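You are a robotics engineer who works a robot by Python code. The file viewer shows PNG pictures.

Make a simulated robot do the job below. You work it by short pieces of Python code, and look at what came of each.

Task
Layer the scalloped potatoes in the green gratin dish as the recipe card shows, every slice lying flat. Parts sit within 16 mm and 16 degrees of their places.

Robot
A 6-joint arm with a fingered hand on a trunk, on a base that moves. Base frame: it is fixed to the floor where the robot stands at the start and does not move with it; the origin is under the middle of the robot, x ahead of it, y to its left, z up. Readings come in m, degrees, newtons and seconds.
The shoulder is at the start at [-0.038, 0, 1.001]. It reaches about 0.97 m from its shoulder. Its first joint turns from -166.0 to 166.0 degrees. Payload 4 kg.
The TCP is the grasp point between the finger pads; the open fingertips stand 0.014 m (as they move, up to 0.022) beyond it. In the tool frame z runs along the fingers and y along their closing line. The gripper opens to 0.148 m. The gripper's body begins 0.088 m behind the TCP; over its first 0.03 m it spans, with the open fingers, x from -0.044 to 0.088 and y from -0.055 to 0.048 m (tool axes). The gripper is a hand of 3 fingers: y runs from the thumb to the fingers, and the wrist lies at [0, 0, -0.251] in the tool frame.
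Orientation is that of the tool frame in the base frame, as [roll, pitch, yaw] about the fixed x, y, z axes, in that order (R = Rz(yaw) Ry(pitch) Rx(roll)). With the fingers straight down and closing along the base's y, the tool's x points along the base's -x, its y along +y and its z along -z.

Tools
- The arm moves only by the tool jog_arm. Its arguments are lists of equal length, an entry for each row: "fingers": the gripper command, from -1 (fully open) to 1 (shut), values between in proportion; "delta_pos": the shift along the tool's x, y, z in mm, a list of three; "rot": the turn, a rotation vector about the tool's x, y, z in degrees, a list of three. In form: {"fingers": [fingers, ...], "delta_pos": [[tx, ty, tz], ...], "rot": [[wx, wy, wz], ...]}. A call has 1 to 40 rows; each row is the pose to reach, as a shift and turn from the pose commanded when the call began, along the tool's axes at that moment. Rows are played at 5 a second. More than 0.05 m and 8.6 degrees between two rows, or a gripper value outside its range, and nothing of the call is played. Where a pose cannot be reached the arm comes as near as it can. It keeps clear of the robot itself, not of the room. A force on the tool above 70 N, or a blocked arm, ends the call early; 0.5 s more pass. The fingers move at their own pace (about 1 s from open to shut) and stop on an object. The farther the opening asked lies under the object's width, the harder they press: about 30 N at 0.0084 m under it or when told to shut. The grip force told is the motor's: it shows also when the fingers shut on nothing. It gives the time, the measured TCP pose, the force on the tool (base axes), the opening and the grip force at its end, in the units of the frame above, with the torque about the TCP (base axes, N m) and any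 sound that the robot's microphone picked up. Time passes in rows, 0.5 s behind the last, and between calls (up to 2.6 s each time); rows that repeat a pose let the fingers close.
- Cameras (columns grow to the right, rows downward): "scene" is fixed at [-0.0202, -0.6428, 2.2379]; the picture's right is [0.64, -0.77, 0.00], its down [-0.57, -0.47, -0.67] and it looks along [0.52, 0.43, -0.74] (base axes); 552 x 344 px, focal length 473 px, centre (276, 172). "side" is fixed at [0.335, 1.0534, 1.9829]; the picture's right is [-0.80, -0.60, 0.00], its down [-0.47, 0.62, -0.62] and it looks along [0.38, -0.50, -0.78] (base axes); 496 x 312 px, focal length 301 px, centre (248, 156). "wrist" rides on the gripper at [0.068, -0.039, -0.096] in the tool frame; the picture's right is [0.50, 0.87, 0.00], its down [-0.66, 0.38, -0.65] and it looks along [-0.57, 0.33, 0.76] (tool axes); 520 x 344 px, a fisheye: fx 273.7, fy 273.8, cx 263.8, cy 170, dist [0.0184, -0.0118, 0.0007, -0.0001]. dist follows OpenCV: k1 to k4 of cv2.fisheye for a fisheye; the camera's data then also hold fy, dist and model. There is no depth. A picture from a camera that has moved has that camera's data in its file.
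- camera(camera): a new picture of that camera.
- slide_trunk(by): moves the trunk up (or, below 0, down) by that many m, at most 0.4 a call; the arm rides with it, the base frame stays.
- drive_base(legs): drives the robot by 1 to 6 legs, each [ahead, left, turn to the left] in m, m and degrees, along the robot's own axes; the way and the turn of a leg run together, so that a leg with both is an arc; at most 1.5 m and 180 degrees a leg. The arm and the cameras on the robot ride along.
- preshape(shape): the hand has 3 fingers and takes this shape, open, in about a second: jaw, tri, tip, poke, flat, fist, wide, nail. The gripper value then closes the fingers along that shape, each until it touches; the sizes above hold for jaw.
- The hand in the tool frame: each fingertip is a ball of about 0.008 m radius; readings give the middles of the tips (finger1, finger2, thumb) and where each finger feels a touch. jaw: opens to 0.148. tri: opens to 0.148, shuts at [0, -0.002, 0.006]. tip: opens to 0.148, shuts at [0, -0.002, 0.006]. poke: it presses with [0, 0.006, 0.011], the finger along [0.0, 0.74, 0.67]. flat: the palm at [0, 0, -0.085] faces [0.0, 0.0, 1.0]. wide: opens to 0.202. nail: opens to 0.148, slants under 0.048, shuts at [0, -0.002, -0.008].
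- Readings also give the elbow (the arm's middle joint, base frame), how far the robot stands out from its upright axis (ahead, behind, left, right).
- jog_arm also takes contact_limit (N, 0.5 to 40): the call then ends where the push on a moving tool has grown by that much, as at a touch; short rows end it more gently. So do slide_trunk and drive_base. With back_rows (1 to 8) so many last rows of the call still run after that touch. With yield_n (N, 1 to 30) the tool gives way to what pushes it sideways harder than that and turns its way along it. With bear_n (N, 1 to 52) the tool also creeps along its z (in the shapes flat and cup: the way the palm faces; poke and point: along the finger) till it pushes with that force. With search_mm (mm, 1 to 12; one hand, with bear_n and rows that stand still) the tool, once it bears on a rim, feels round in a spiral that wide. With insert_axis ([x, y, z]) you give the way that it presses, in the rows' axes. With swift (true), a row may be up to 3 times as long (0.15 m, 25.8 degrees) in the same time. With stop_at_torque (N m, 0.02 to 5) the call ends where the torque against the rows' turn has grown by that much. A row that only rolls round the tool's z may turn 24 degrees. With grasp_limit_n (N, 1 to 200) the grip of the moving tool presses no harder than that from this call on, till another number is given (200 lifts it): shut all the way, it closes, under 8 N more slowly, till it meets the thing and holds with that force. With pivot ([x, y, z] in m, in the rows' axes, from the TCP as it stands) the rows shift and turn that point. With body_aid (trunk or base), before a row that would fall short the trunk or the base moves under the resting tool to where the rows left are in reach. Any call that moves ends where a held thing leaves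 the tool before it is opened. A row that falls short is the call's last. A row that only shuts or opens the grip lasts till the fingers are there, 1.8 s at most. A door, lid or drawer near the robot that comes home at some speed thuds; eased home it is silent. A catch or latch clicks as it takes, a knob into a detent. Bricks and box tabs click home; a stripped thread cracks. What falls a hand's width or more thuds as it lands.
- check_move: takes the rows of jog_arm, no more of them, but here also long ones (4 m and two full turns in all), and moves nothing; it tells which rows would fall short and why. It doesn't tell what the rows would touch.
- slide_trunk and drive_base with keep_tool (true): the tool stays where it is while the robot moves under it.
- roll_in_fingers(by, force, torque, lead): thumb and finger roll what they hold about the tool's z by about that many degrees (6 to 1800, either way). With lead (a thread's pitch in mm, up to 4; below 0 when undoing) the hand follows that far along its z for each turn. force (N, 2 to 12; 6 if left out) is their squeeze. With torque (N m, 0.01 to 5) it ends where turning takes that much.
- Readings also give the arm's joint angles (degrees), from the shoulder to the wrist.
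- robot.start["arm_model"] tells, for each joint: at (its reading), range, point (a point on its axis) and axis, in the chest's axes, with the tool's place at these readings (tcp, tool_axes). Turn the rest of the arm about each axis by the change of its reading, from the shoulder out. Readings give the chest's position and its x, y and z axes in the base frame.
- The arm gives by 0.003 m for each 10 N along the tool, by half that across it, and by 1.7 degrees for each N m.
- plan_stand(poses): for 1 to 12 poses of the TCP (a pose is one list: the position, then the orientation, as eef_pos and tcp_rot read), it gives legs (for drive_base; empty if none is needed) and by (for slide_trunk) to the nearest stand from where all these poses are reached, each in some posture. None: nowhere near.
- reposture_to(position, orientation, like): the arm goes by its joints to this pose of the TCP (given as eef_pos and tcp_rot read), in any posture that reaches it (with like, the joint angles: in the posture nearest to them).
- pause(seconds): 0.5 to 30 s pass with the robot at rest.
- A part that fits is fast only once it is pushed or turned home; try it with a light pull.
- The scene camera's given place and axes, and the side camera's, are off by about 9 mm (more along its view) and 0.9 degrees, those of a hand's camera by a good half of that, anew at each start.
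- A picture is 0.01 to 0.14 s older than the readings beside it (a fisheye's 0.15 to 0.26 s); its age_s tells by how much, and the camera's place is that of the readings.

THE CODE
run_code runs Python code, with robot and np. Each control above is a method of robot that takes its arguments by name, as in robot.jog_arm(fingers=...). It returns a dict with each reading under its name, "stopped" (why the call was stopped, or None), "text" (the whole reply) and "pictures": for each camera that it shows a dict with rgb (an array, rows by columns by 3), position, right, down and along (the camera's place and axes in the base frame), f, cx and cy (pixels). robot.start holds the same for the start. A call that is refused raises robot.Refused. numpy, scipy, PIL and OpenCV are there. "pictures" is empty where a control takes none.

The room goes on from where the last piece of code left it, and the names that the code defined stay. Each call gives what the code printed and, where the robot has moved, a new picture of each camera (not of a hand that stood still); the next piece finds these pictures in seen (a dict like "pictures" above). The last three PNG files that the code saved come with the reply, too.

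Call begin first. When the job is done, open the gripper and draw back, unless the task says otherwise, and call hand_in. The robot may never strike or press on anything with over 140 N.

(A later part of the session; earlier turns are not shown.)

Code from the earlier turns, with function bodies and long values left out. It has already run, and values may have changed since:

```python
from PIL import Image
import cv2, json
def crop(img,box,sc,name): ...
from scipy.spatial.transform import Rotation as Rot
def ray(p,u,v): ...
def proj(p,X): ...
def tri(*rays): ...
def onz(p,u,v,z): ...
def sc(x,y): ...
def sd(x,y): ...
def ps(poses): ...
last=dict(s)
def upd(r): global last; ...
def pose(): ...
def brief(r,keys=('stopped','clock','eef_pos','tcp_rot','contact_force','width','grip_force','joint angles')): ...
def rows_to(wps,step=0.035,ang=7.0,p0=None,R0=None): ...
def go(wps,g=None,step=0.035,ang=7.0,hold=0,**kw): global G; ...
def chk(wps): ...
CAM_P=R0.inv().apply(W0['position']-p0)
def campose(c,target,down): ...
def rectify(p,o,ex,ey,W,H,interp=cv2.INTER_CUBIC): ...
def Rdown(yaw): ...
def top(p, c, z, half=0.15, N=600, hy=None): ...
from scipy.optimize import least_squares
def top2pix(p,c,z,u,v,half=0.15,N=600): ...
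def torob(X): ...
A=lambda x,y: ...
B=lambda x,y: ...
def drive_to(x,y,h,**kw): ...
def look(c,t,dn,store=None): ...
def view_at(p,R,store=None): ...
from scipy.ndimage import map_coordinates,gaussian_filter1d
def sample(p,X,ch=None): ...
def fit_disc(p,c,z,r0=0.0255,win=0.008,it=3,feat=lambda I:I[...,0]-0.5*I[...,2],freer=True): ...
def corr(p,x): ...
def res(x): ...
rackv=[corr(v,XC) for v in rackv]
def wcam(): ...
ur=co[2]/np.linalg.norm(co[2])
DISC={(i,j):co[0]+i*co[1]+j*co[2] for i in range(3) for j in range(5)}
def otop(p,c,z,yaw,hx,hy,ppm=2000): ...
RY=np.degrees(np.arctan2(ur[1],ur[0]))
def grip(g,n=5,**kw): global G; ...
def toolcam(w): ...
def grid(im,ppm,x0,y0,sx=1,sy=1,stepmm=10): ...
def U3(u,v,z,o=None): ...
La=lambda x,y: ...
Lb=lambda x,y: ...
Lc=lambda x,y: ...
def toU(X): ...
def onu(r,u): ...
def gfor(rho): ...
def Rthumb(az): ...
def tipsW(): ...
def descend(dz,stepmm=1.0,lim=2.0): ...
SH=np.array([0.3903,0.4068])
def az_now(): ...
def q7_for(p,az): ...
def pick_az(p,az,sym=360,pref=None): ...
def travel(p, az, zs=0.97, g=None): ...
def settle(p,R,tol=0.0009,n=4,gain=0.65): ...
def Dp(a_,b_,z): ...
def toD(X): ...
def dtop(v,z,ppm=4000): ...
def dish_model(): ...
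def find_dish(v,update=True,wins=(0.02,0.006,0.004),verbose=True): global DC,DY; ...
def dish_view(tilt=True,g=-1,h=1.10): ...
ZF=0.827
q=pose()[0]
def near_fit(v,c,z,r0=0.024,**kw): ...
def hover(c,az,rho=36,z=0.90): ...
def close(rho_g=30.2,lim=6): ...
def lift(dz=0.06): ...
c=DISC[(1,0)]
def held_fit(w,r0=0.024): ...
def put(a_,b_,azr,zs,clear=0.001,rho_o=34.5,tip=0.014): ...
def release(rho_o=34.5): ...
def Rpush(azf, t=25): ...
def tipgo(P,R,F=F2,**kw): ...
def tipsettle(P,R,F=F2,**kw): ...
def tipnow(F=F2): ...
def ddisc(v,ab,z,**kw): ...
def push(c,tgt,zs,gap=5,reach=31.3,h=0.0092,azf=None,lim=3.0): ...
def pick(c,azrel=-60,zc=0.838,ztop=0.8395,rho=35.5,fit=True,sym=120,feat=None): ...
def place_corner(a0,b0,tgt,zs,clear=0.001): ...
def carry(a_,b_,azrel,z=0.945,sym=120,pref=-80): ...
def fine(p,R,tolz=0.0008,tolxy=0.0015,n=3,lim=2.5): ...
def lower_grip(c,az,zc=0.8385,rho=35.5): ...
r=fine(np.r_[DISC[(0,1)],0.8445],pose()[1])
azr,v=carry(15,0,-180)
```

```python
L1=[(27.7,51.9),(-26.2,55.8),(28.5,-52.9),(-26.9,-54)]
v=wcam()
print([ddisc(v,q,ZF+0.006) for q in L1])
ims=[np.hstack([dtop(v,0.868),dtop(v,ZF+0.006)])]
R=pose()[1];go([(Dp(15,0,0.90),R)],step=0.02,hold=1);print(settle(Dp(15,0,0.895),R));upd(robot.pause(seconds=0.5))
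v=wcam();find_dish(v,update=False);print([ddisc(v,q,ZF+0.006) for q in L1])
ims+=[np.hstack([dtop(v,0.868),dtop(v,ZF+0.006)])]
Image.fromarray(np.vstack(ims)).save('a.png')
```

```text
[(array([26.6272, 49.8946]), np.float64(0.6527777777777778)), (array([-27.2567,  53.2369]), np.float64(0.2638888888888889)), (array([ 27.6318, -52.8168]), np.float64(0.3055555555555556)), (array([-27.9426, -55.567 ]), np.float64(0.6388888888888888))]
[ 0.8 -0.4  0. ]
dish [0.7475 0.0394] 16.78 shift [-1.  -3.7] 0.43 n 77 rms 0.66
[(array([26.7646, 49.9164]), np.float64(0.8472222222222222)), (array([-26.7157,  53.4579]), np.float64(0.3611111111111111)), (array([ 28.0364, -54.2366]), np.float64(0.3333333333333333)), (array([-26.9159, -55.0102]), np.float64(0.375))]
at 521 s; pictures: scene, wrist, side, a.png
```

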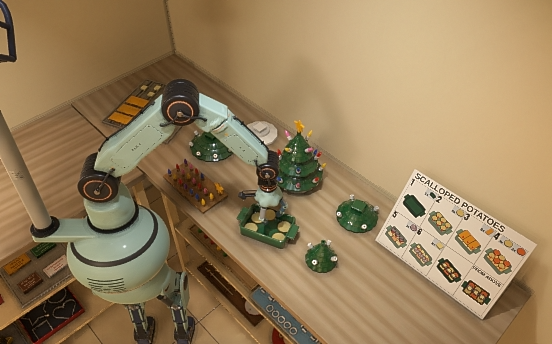

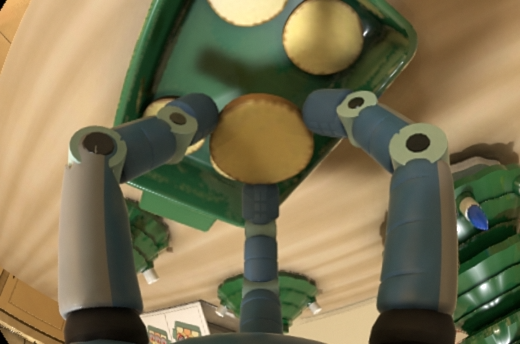

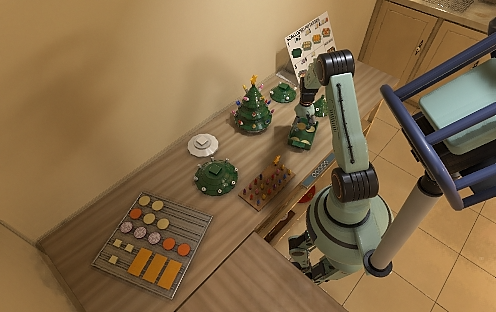

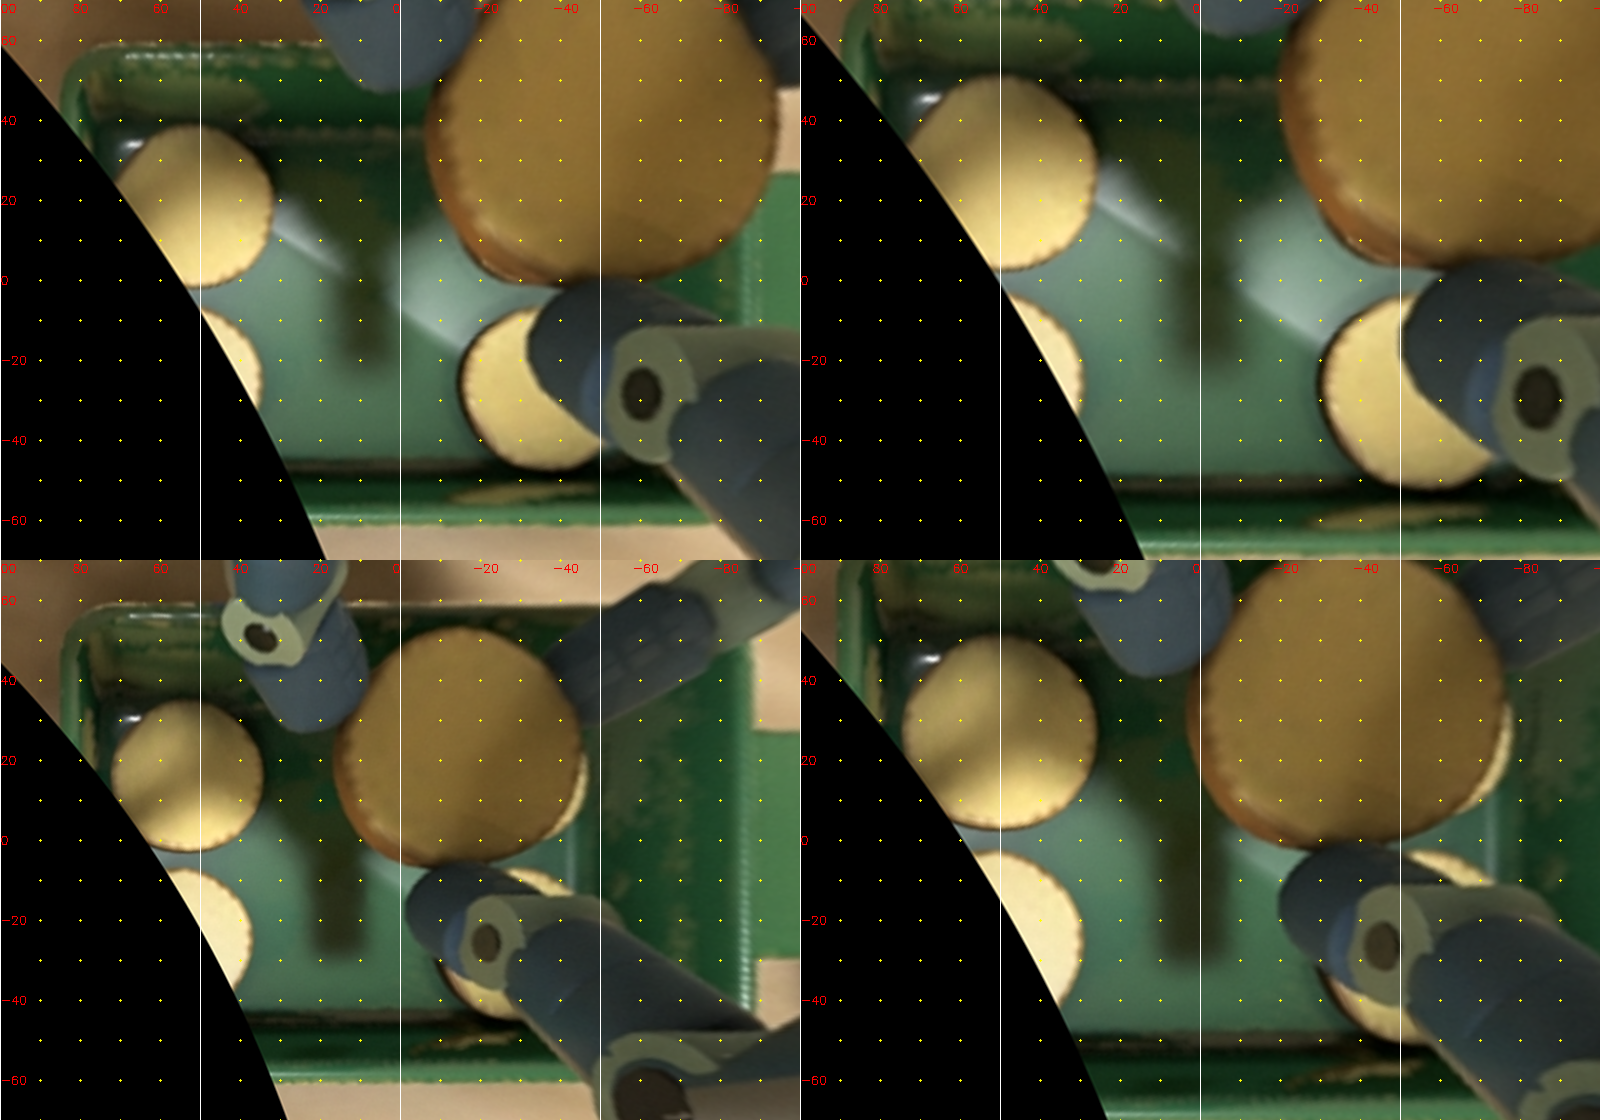

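```python
DC=np.array([0.7471,0.0419]);DY=16.45
def survey(h=1.10):
    # returns the view, shifted so that the dish seen in it lies at the averaged pose
    v=dish_view(h=h);f=find_dish(v,update=False)
    if f is None or np.linalg.norm(f[0]-DC)>0.004 or abs(f[1]-DY)>1.5: raise RuntimeError('dish moved')
    v=dict(v);v['position']=v['position']-np.r_[f[0]-DC,0];return v
def carry(a_,b_,azrel,z=0.945,sym=120,pref=-80):
    p=Dp(a_,b_,z);az=pick_az(p,DY+azrel,sym,pref=pref);azr=az-DY
    travel(p,az);upd(robot.pause(seconds=0.5));v=wcam()
    f=find_dish(v,update=False)
    print('carry',last['width'],last['grip_force'])
    if not last.get('touch') or last['grip_force']<1.5: raise RuntimeError('nothing held')
    if f is None or np.linalg.norm(f[0]-DC)>0.0055 or abs(f[1]-DY)>3: raise RuntimeError('dish moved?')
    return azr,v
assert put(14,-0.5,-180,ZF+0.006,0.001)
v=survey();c,q=ddisc(v,(15,0),ZF+0.006);print('lies at',c,q)
Image.fromarray(dtop(v,ZF+0.006)).save('b.png')
assert q>0.7
push(c,(30,0),ZF)
v=survey();print('now',ddisc(v,(30,0),ZF+0.006));Image.fromarray(dtop(v,ZF+0.006)).save('a.png')
```

```text
put [ 0.5  0.8 -0.1] False [13.5 -1.2] -0.0003 [[0.0224, 0.0131, 0.0069], [-0.0229, 0.013, 0.0071], [0.001, -0.0238, 0.006]]
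open 0.0514 None [0.19, 0.2, 0.87]
dish [0.7476 0.0428] 16.35 shift [0.7 0.8] -0.1 n 127 rms 0.38
lies at [13.7041 -0.7851] 0.9861111111111112
push [ 0.3 -0.9 -1.1] [-0.9  1.9 -0.3] False [ 0.9 -2.8 -1.5] None
dish [0.7478 0.0421] 16.42 shift [ 0.7 -0. ] -0.03 n 139 rms 0.43
now (array([29.1786,  0.1273]), np.float64(0.875))
at 548 s; pictures: scene, wrist, side, b.png, a.png
```

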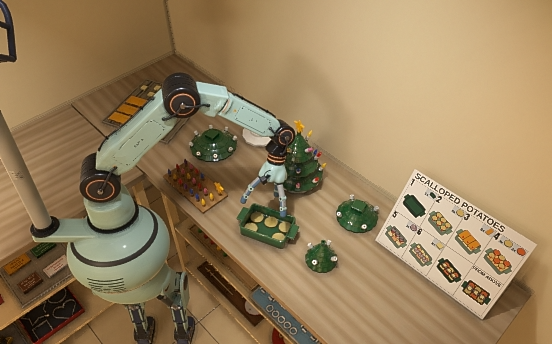

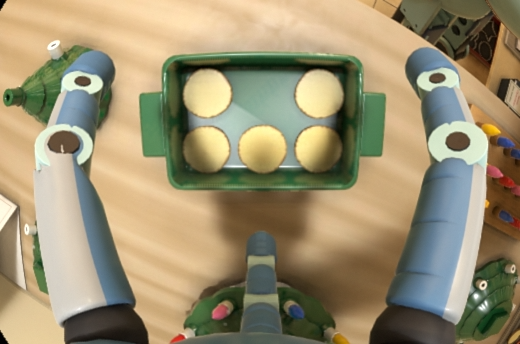

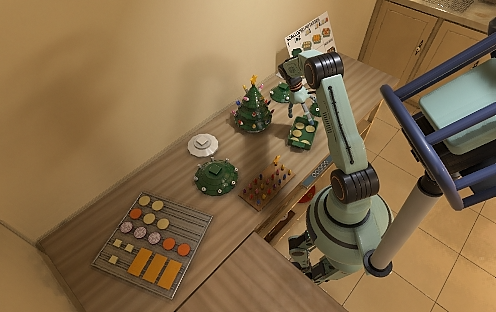

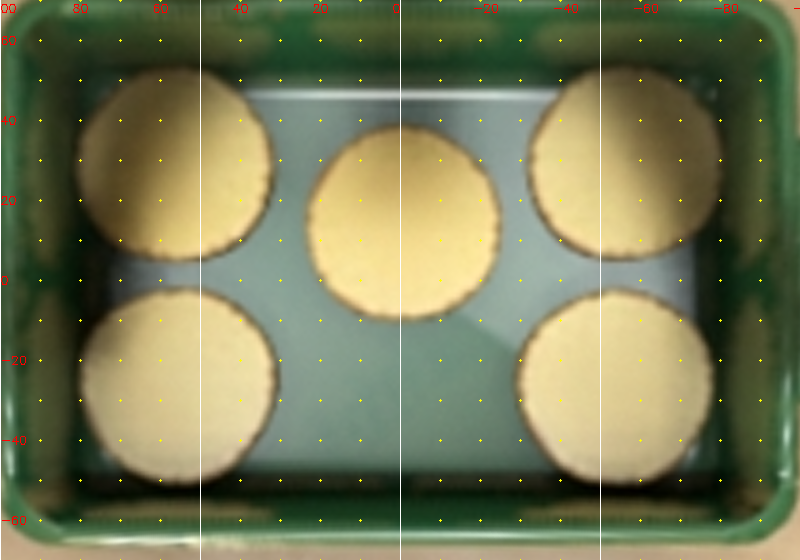

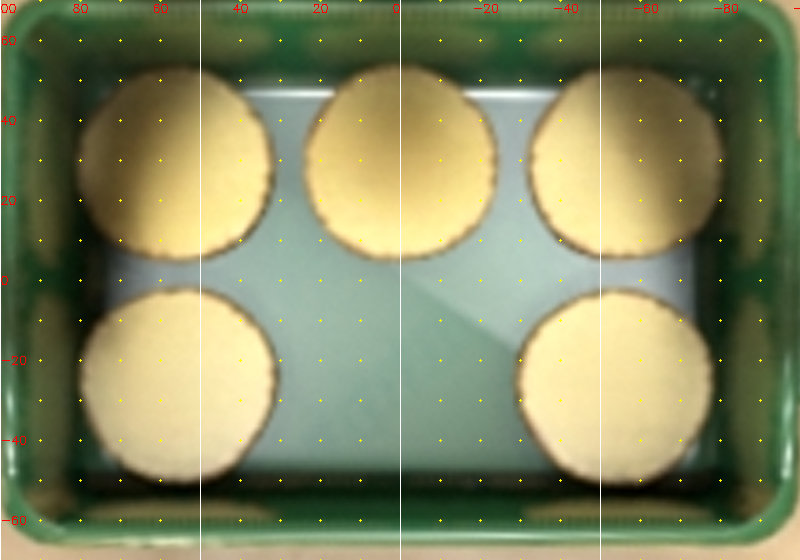

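```python
pick(DISC[(1,2)],zc=0.838)
print(last['joint angles'])
azr,v=carry(-22.5,0.5,-120)
assert put(-22.5,0.5,azr,ZF+0.006,0.004,rho_o=34)
v=survey()
for q in [(a_,b_) for a_ in (27,-26) for b_ in (54,0,-54)]: print(ddisc(v,q,ZF+0.006))
Image.fromarray(dtop(v,ZF+0.006)).save('a.png')
```

```text
seen (array([-0.3, -1.1]), np.float64(0.96))
down [-0.6 -0.2 -0.4] False [ 0.7  0.9 -0.1] None
closed 0.0478 5.9 [[0.0204, 0.0131, 0.0051], [-0.0208, 0.0136, 0.0047], [0.0, -0.0248, 0.005]] [-0.12, -0.09, -0.06] [0.9513, 0.8222, 0.8439]
lifted None None 0.0478 6.4 [[0.0203, 0.0127, 0.0052], [-0.0209, 0.0128, 0.0051], [0.0002, -0.0256, 0.0055]]
[3.3, 63.2, 0.0, 43.6, 0.4, 67.3, -100.0]
dish [0.7477 0.0424] 16.55 shift [0.7 0.4] 0.1 n 51 rms 0.35
carry 0.0468 6.3
put [ 0.4 -0.   1. ] True [-22.2  -0. ] 0.0038 [[0.0206, 0.0136, 0.0061], [-0.0218, 0.013, 0.0057], [0.0003, -0.0239, 0.0052]]
open 0.0511 [[0.0502, 0.0215, -0.0155], None, None] [1.66, 0.12, -0.03]
dish [0.7468 0.0418] 16.49 shift [-0.3 -0. ] 0.04 n 125 rms 0.4
(array([29.2275, 56.3449]), np.float64(0.875))
(array([29.728 ,  0.1585]), np.float64(0.8472222222222222))
(array([ 29.4536, -56.7949]), np.float64(0.7916666666666666))
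(array([-26.0181,  55.6808]), np.float64(0.9166666666666666))
(array([-20.7851,   2.3552]), np.float64(0.9027777777777778))
(array([-26.499 , -54.1104]), np.float64(0.9722222222222222))
at 584 s; pictures: scene, wrist, side, a.png
```

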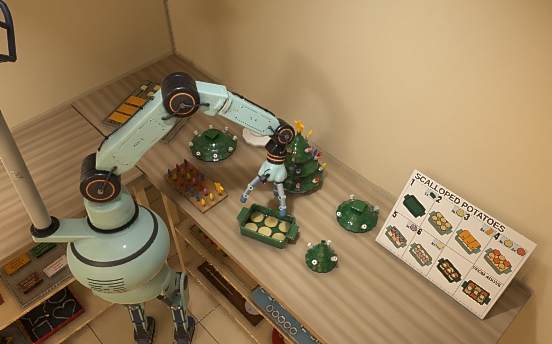

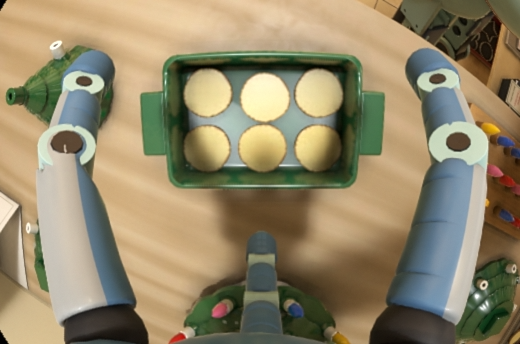

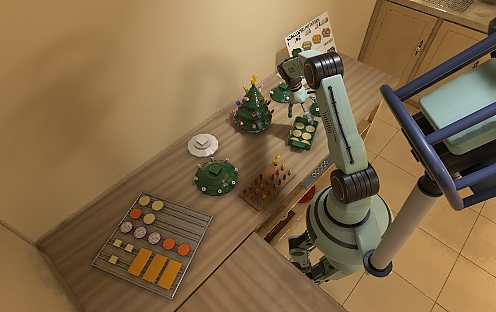

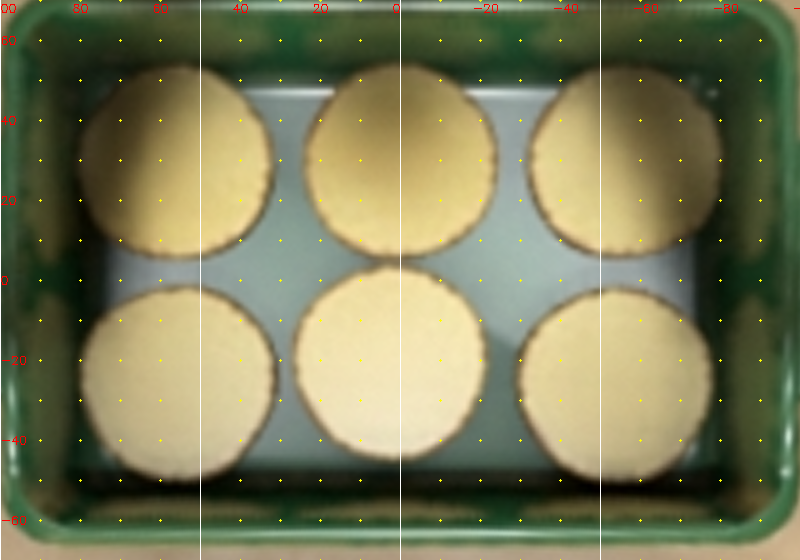

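```python
def drag_dish(c,tgt,ztop,press=0.0006):
    R=Rpush(DY);c=np.array(c,float);tgt=np.array(tgt,float);z=ztop+0.008
    tipgo([Dp(*c,0.89),Dp(*c,z+0.010)],R,step=0.02,hold=1,g=-1);e=tipsettle(Dp(*c,z+0.006),R)
    r=tipgo([Dp(*c,z-0.004)],R,step=0.0005,contact_limit=2.0)
    q=tipnow();print('touch',bool(r['stopped']),np.round(toD(q),1),round(q[2]-0.008,4),r.get('touch'),r['contact_force'])
    d=Dp(*tgt,0)-Dp(*c,0)
    r=tipgo([q-[0,0,press]],R,step=0.001,hold=2);print(r.get('mean force'),r.get('touch'))
    q=tipnow();r=tipgo([q+d],R,step=0.0015,hold=2,contact_limit=6);print(r['stopped'],r.get('mean force'),r.get('touch'),np.round((tipnow()-q-d)*1000,1))
    q=tipnow();tipgo([q+[0,0,0.006]],R,step=0.003);tipgo([np.r_[q[:2],0.89]],R,step=0.02)
drag_dish((-20.8,2.4),(-26.5,0),ZF+0.006)
v=survey()
for q in [(a_,b_) for a_ in (27,-26) for b_ in (54,0,-54)]: print(ddisc(v,q,ZF+0.006))
Image.fromarray(dtop(v,ZF+0.006)).save('a.png')
```

```text
touch True [-21.2   2.7] 0.8328 None [-0.7, 0.4, 0.1]
[-0.17, 0.1, 1.98] [None, [-0.0765, 0.0438, 0.0113], None]
None [0.47, 0.25, 0.78] [None, [-0.0777, 0.0417, 0.0113], None] [-0.2  3.1 -0.1]
dish [0.7472 0.0434] 16.47 shift [0.5 1.4] 0.02 n 142 rms 0.38
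(array([28.7008, 56.2983]), np.float64(0.9444444444444444))
(array([29.191 ,  0.1697]), np.float64(0.8611111111111112))
(array([ 29.0513, -56.5526]), np.float64(0.8194444444444444))
(array([-26.2348,  55.5573]), np.float64(0.9444444444444444))
(array([-21.053 ,   2.2575]), np.float64(0.9444444444444444))
(array([-26.7967, -54.0429]), np.float64(0.9166666666666666))
at 597 s; pictures: scene, wrist, side, a.png
```

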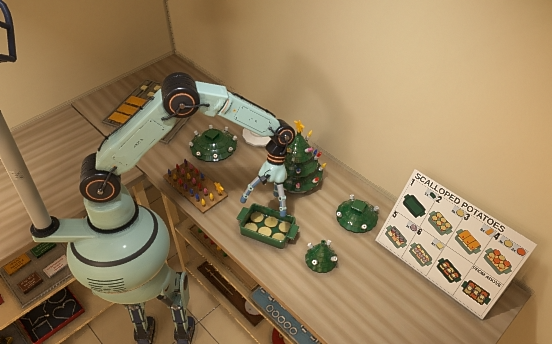

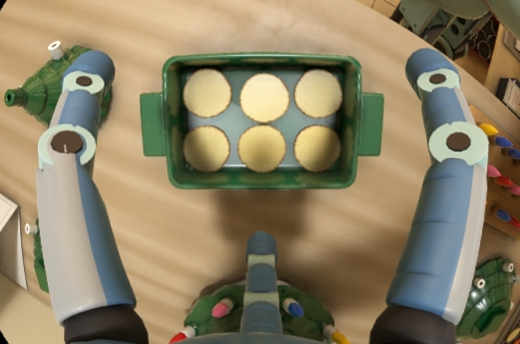

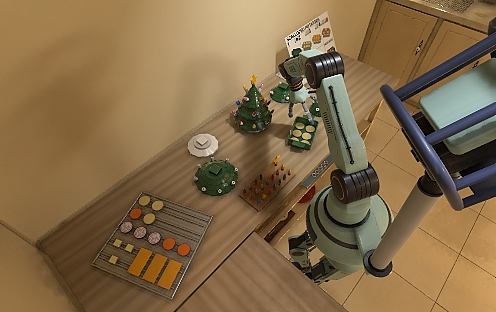

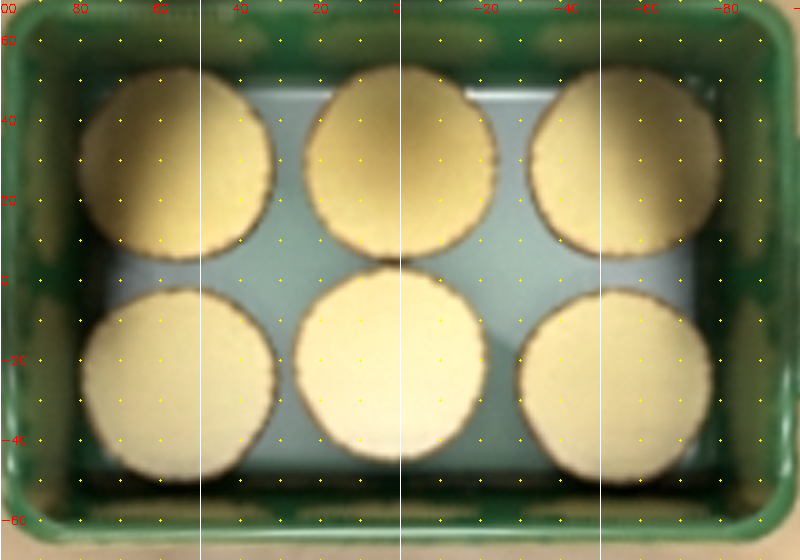

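```python
F1=np.array([0.0709,0.0415,0.006]);F0=np.array([0,-0.082,0.006])
def Rtilt(k,azf,t):
    R=Rthumb(azf+{0:0,1:120,2:-120}[k]);d=np.radians(azf)
    return Rot.from_rotvec(np.radians(t)*np.array([-np.sin(d),np.cos(d),0]))*R
def azim(p): return np.degrees(np.arctan2(p[1]-SH[1],p[0]-SH[0]))
def rtop(v,z,c=(0.13,0.14),hx=0.19,hy=0.18,ppm=3000):
    return grid(otop(v,U3(c[0],c[1],0)[:2],z,RY,hx,hy,ppm),ppm,int(round((c[1]+hy)*1000)),int(round((c[0]+hx)*1000)),-1,-1)
def fit_rect(v,c,yaw,z,hx,hy,feat=lambda I:I[...,0]-I[...,2],wins=(0.009,0.003,0.002),thr=1.5,sides=None):
    c=np.array(c[:2],float);P=[];N=[]
    for sg in (1,-1):
        for t in np.linspace(-0.85,0.85,max(7,int(hy/0.002))): P.append([sg*hx,t*hy]);N.append([sg,0])
        for t in np.linspace(-0.85,0.85,max(7,int(hx/0.002))): P.append([t*hx,sg*hy]);N.append([0,sg])
    P0=np.array(P);N0=np.array(N,float)
    for wn in wins:
        t=np.radians(yaw);Rm=np.array([[np.cos(t),-np.sin(t)],[np.sin(t),np.cos(t)]]);P=c+P0@Rm.T;N=N0@Rm.T
        ss=np.arange(-wn,wn,0.0003)
        X=np.concatenate([P[:,None,:]+N[:,None,:]*ss[None,:,None],np.full((len(P),len(ss),1),z)],-1)
        g=gaussian_filter1d(feat(sample(v,X)),2,axis=1,order=1,mode='nearest');i=g.argmin(1);ok=(g.min(1)<-thr)&(i>0)&(i<len(ss)-1)
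        wgt=np.where(((v['position'][:2]-P)*N).sum(1)<0.03,1.0,0.35)[ok]
        if ok.sum()<10: return None
        d=ss[i][ok];Jm=np.c_[N[ok],np.cross(P[ok]-c,N[ok])]
        q=least_squares(lambda q:(Jm@q-d)*wgt,np.zeros(3),loss='cauchy',f_scale=0.0006,x_scale=[0.001,0.001,0.03]).x
        c=c+q[:2];yaw+=np.degrees(q[2])
    return c,yaw,(np.abs(Jm@q-d)<0.0012).sum()/len(P)
def rack_view(c=(0.03,0.20),h=1.08):
    p,R=campose(U3(c[0]-0.11,c[1]-0.05,h),U3(c[0]+0.07,c[1],0.835),[np.cos(0.6),np.sin(0.6),0])
    az=pick_az(p,RY-100,360)
    if np.linalg.norm(pose()[0][:2]-p[:2])>0.25: travel([p[0],p[1],max(p[2],0.97)],az,g=-1)
    go([(p,R)],g=-1,hold=3);upd(robot.pause(seconds=0.5));return wcam()
v=rack_view()
CH=[]
for u in (0.004,0.0665,0.132):
    f=fit_rect(v,U3(u,0.232,0),RY,0.837,0.025,0.05);CH.append(f);print(toU(np.r_[f[0],0]),f[1]-RY,f[2])
Image.fromarray(rtop(v,0.837)).save('a.png')
P=np.r_[CH[1][0],0.845];R=Rtilt(1,azim(P)+180,30);print(chk([(P+[0,0,0.05]-R.apply(F1),R),(P-R.apply(F1),R),(P+np.r_[ur*0.015,0]-R.apply(F1),R)]))
```

```text
[  3.4 232.2   0. ] 0.15252199102580022 1.0
[ 66.3 231.8   0. ] 0.127269906799512 1.0
[131.8 231.7   0. ] 0.1860170038042348 1.0
every row is in reach
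fingertips at the last pose, as now bent (base frame): [[0.855, 0.966, 0.845], [0.866, 1.093, 0.907], [0.977, 1.004, 0.907]]
at 603 s; pictures: scene, wrist, side, a.png
```

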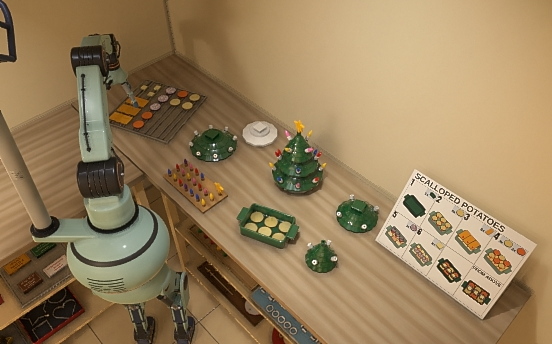

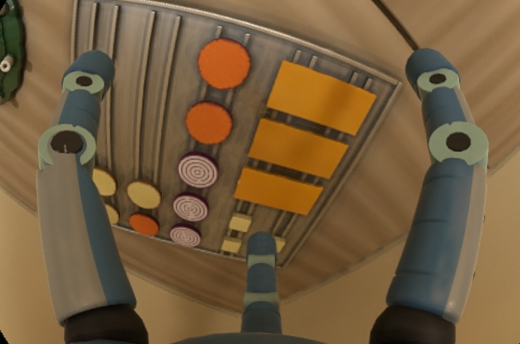

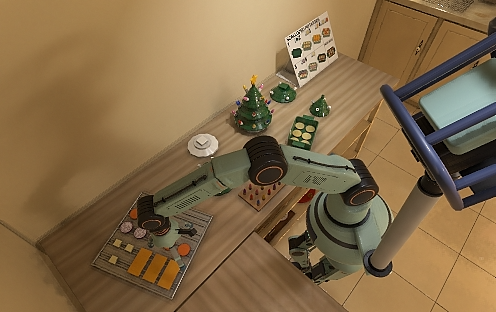

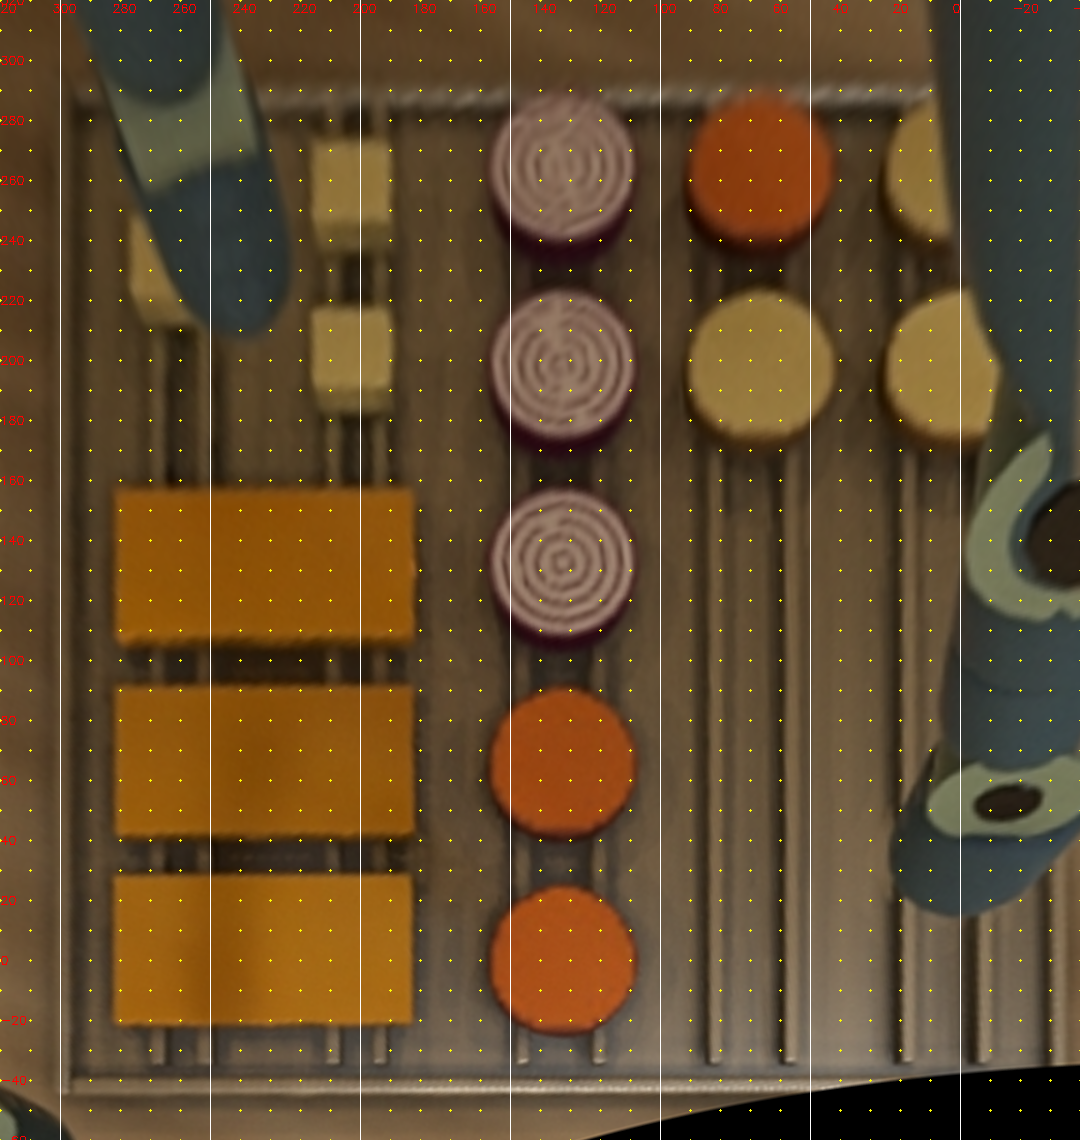

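```python
def drag(P0,d,ztop,R,F,press=0.0008,seg=0.02,fmin=1.3,fmax=3.2,stepmm=1.5):
    P0=np.array(P0[:2],float);d=np.array(d[:2],float);z=ztop+0.008
    wp=[np.r_[P0,z+0.05],np.r_[P0,z+0.010]]
    t=chk([(q-R.apply(F),R) for q in wp+[np.r_[P0,z-0.002],np.r_[P0+d,z]]])
    if 'every row' not in t: raise RuntimeError(t)
    tipgo(wp[:1],R,F,step=0.03);tipgo(wp[1:],R,F,step=0.015,hold=1);e=tipsettle(np.r_[P0,z+0.006],R,F)
    r=tipgo([np.r_[P0,z-0.004]],R,F,step=0.0005,contact_limit=2.0)
    q=tipnow(F);print('touch',bool(r['stopped']),np.round((q[:2]-P0)*1000,1),round(q[2]-0.008,4))
    if not r['stopped']: raise RuntimeError('no touch')
    def rel(dv,**kw):
        p,Q=pose();return go([(p+dv,Q)],**kw)
    r=rel(np.array([0,0,-press]),step=0.001,hold=3);fz=r['mean force'][2]
    n=int(np.ceil(np.linalg.norm(d)/seg));q0=tipnow(F)
    for i in range(1,n+1):
        for k in range(3):
            if fz<fmin: fz=rel(np.array([0,0,-0.0005]),step=0.001,hold=3)['mean force'][2]
            else: break
        dz=(fz-fmax)*0.0003+0.0002 if fz>fmax else 0
        tg=q0[:2]+d*i/n;r=rel(np.r_[tg-tipnow(F)[:2],dz],step=stepmm/1000,hold=3,contact_limit=6)
        f=np.array(r.get('mean force') or r['contact_force']);fz=f[2]
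        print(' seg',bool(r['stopped']),f,np.round((tipnow(F)[:2]-tg)*1000,1),round(tipnow(F)[2]-0.008,4))
        if r['stopped']: break
    rel(np.array([0,0,0.007]),step=0.003);rel(np.array([0,0,0.045]),step=0.015)
P=CH[1][0];R=Rtilt(1,azim(P)+180,30)
drag(P-ur*0.005,ur*0.014,0.837,R,F1)
v=rack_view()
for k in range(3):
    f=fit_rect(v,CH[k][0]+(ur*0.006 if k==1 else 0),RY,0.837,0.025,0.05);print(toU(np.r_[f[0],0]),f[1]-RY,f[2])
Image.fromarray(rtop(v,0.837)).save('a.png')
Image.fromarray(grid(top(rackv[0],(1.0,1.0),0.822,0.4,800),1000,1400,1400,-1,-1,20)).save('b.png')
```

```text
touch True [-0.8 -0.2] 0.8384
 seg False [ 0.03 -0.65  2.54] [1.7 0.2] 0.8375
[  5.3 231.    0. ] 0.21383179609546232 1.0
[ 70.3 230.2   0. ] -0.07328332826351414 1.0
[133.7 230.5   0. ] 0.13560310869472403 1.0
at 624 s; pictures: scene, wrist, side, a.png, b.png
```

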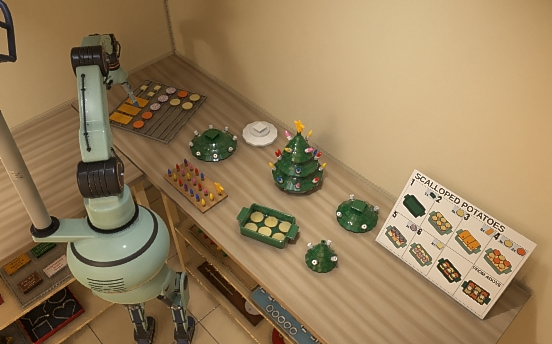

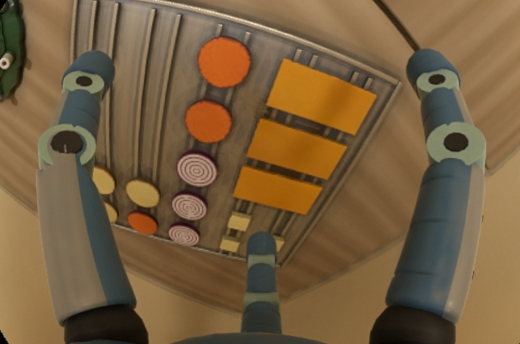

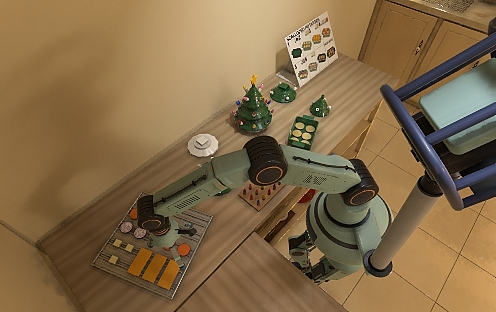

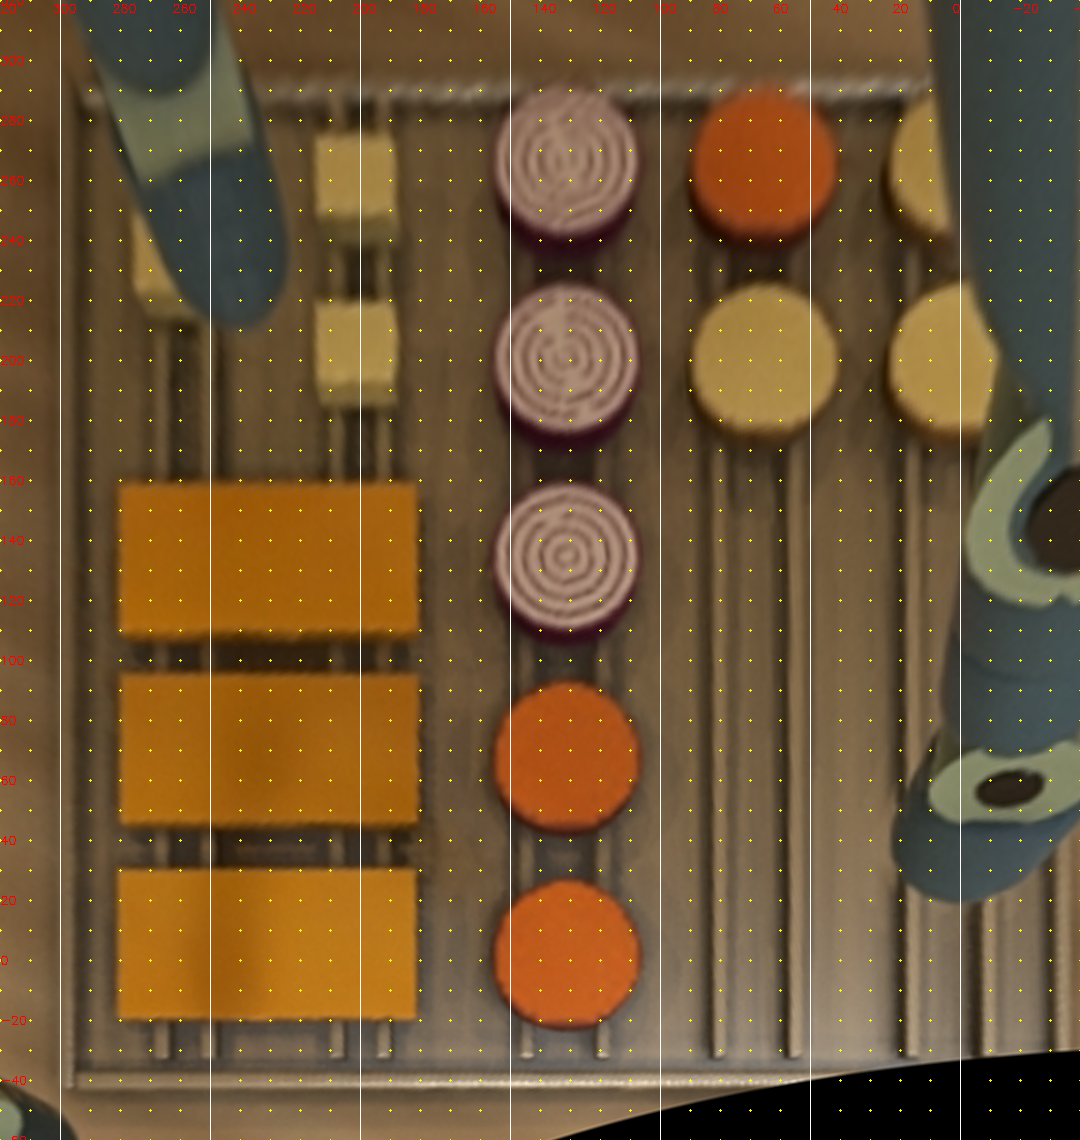

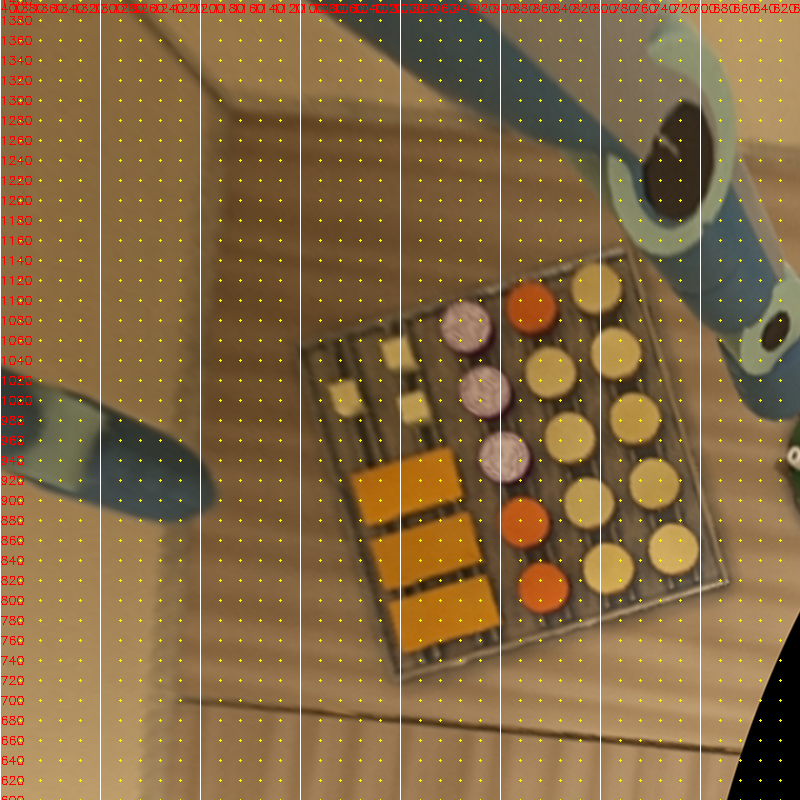

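```python
def edge_push(P0,P1,z,R,F,lim=3.0,stepmm=1.5,ok_above=0.002,back=0.002,up=0.05):
    P0=np.array(P0[:2],float);P1=np.array(P1[:2],float)
    wp=[np.r_[P0,z+up],np.r_[P0,z+0.014]]
    t=chk([(q-R.apply(F),R) for q in wp+[np.r_[P0,z],np.r_[P1,z]]])
    if 'every row' not in t: raise RuntimeError(t)
    tipgo(wp[:1],R,F,step=0.03);tipgo(wp[1:],R,F,step=0.015,hold=1);e=tipsettle(np.r_[P0,z+0.010],R,F)
    r=tipgo([np.r_[P0,z]],R,F,step=0.0008,contact_limit=2.0)
    if not r['stopped']: r=fine(np.r_[P0,z]-pose()[1].apply(F),R,lim=2.0)
    q=tipnow(F);print('down',bool(r['stopped']),np.round((q-np.r_[P0,z])*1000,1),r.get('touch'))
    ok=q[2]-z<ok_above
    if ok:
        L=np.linalg.norm(P1-P0);n=int(np.ceil(L/0.035))
        for i in range(1,n+1):
            tg=np.r_[P0+(P1-P0)*i/n,z];p,Q=pose();e=tg-tipnow(F);e[2]*=0.7
            r=go([(p+e,Q)],step=stepmm/1000,contact_limit=lim)
            print(' seg',bool(r['stopped']),np.round((tipnow(F)-tg)*1000,1),r.get('touch'),r['contact_force'])
            if r['stopped']: break
    p,Q=pose();d=(P1-P0)/np.linalg.norm(P1-P0)
    go([(p+np.r_[-d*back*ok,0.008],Q)],step=0.003);p,Q=pose();go([(p+[0,0,up-0.008],Q)],step=0.015)
    return ok
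P=U3(0.0368,0.231,0);R=Rtilt(1,azim(P)+180,20)
edge_push(P,U3(0.0475,0.231,0),0.8405,R,F1)
v=rack_view()
for k in range(3):
    f=fit_rect(v,CH[k][0]+(ur*0.009 if k==1 else 0),RY,0.837,0.025,0.05);CH[k]=f;print(toU(np.r_[f[0],0]),f[1]-RY,f[2])
Image.fromarray(rtop(v,0.837,c=(0.07,0.2),hx=0.13,hy=0.11)).save('a.png')
```

```text
down True [0.2 0.9 4.7] None
[  5.3 231.2   0. ] 0.010847854285891856 1.0
[ 70.5 230.4   0. ] -0.21108844050134934 1.0
[133.8 230.8   0. ] 0.2140800279725923 1.0
at 637 s; pictures: scene, wrist, side, a.png
```

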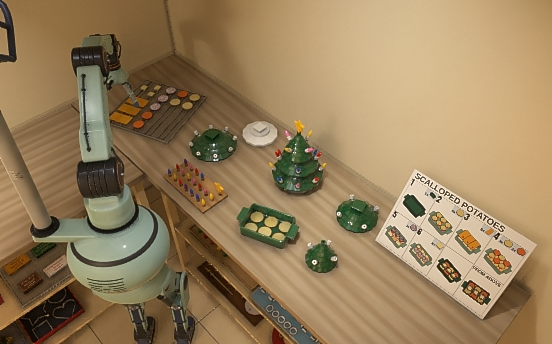

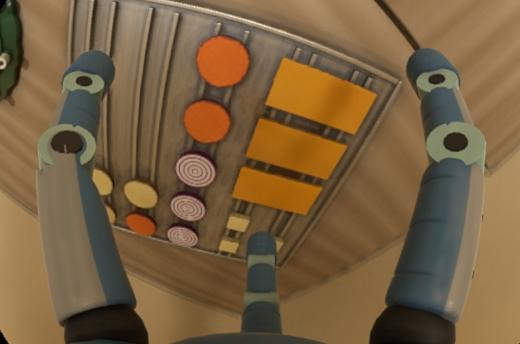

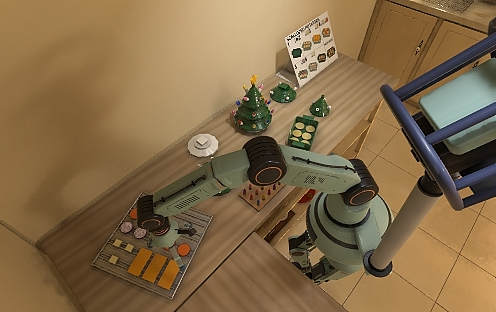

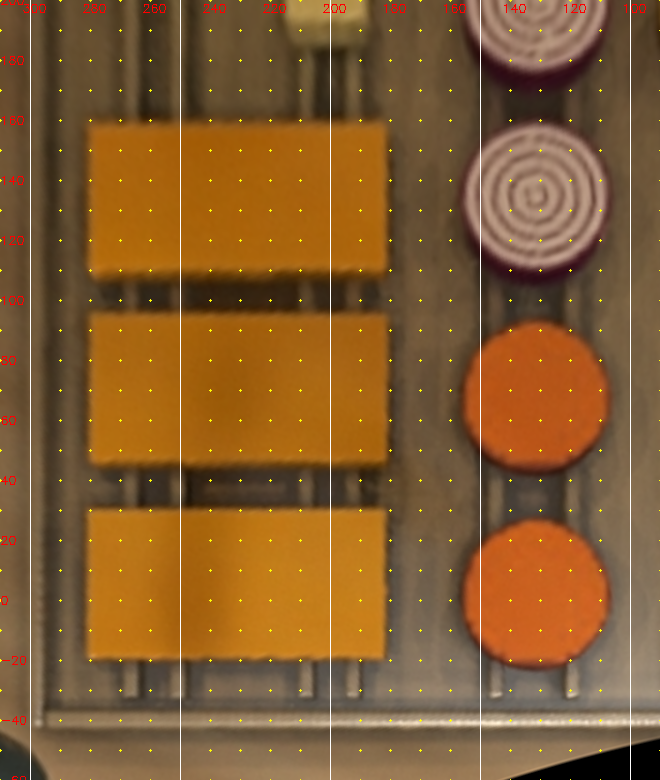

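```python
P=U3(0.0368,0.231,0);R=Rtilt(1,azim(P)+180,20);F=F1;z=0.8405
tipgo([np.r_[P[:2],z+0.05]],R,F,step=0.03);tipgo([np.r_[P[:2],z+0.014]],R,F,step=0.015,hold=1);print(tipsettle(np.r_[P[:2],z+0.010],R,F))
r=tipgo([np.r_[P[:2],z]],R,F,step=0.0006,contact_limit=3.0);print(r['stopped'],toU(tipnow(F)),r.get('touch'),r['fingertips'])
r=upd(robot.pause(seconds=1));print(r['mean force'],r.get('touch'))
v=wcam();uv=proj(v,tipsW()[0])[0]
im=cv2.resize(v['rgb'],None,fx=3,fy=3,interpolation=cv2.INTER_CUBIC);cv2.circle(im,(int(uv[0]*3),int(uv[1]*3)),int(3*273.7*0.008/np.linalg.norm(F1-CAM_P)),(255,0,0),1)
Image.fromarray(im[:600,700:]).save('a.png')
Image.fromarray(rtop(v,0.8375,c=(0.04,0.22),hx=0.08,hy=0.08,ppm=5000)).save('b.png')
```

```text
[-0.9  0.1 -1.1]
stopped in row 11: the force on the tool changed by as much as was asked; the commanded pose now lies on the row's line, as far along as the tool got [ 35.6 231.4 845.7] [[0.0746, 0.0481, 0.0122], None, None] [[0.0709, 0.0416, 0.0053], [-0.071, 0.0414, 0.0063], [-0.0006, -0.0825, 0.0057]]
[0.0, -0.01, 0.24] None
at 647 s; pictures: scene, wrist, side, a.png, b.png
```

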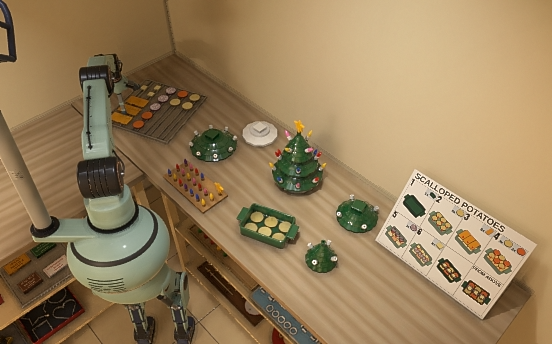

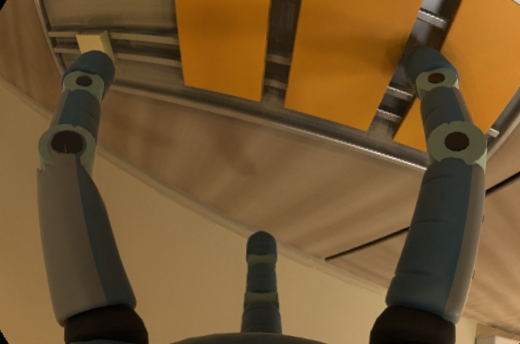

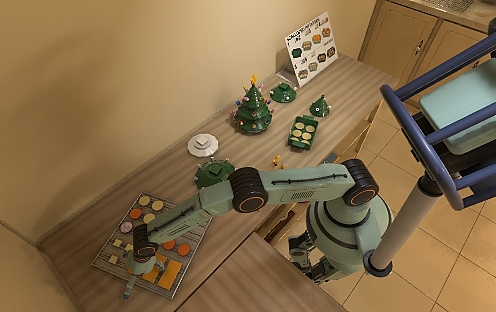

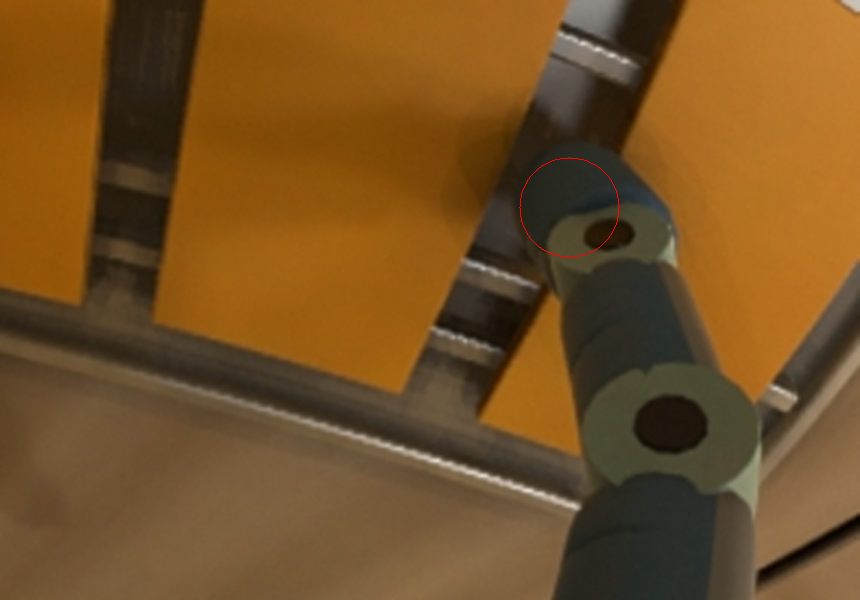

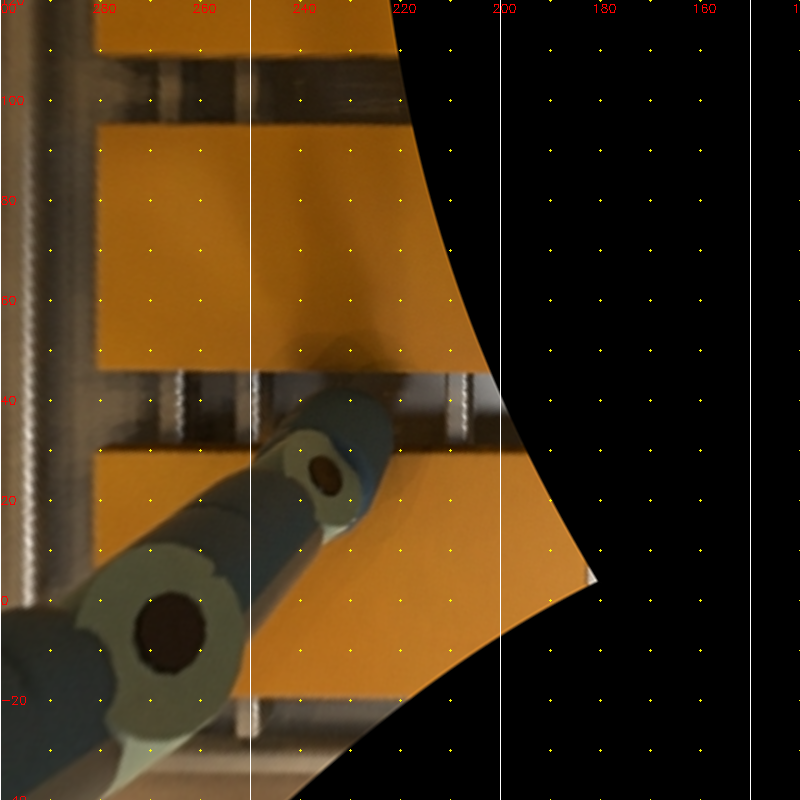

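```python
r=tipgo([U3(0.039,0.231,0.845),U3(0.0415,0.231,0.8425),U3(0.045,0.231,0.840),U3(0.0485,0.231,0.839)],R,F,step=0.0006,contact_limit=3.0);print(r['stopped'],toU(tipnow(F)),r.get('touch'),r['contact_force'])
v=wcam();Image.fromarray(rtop(v,0.8375,c=(0.05,0.22),hx=0.08,hy=0.08,ppm=5000)).save('b.png')
```

```text
None [ 48.9 233.8 839.2] None [1.0, 0.5, -0.2]
at 653 s; pictures: scene, wrist, side, b.png
```

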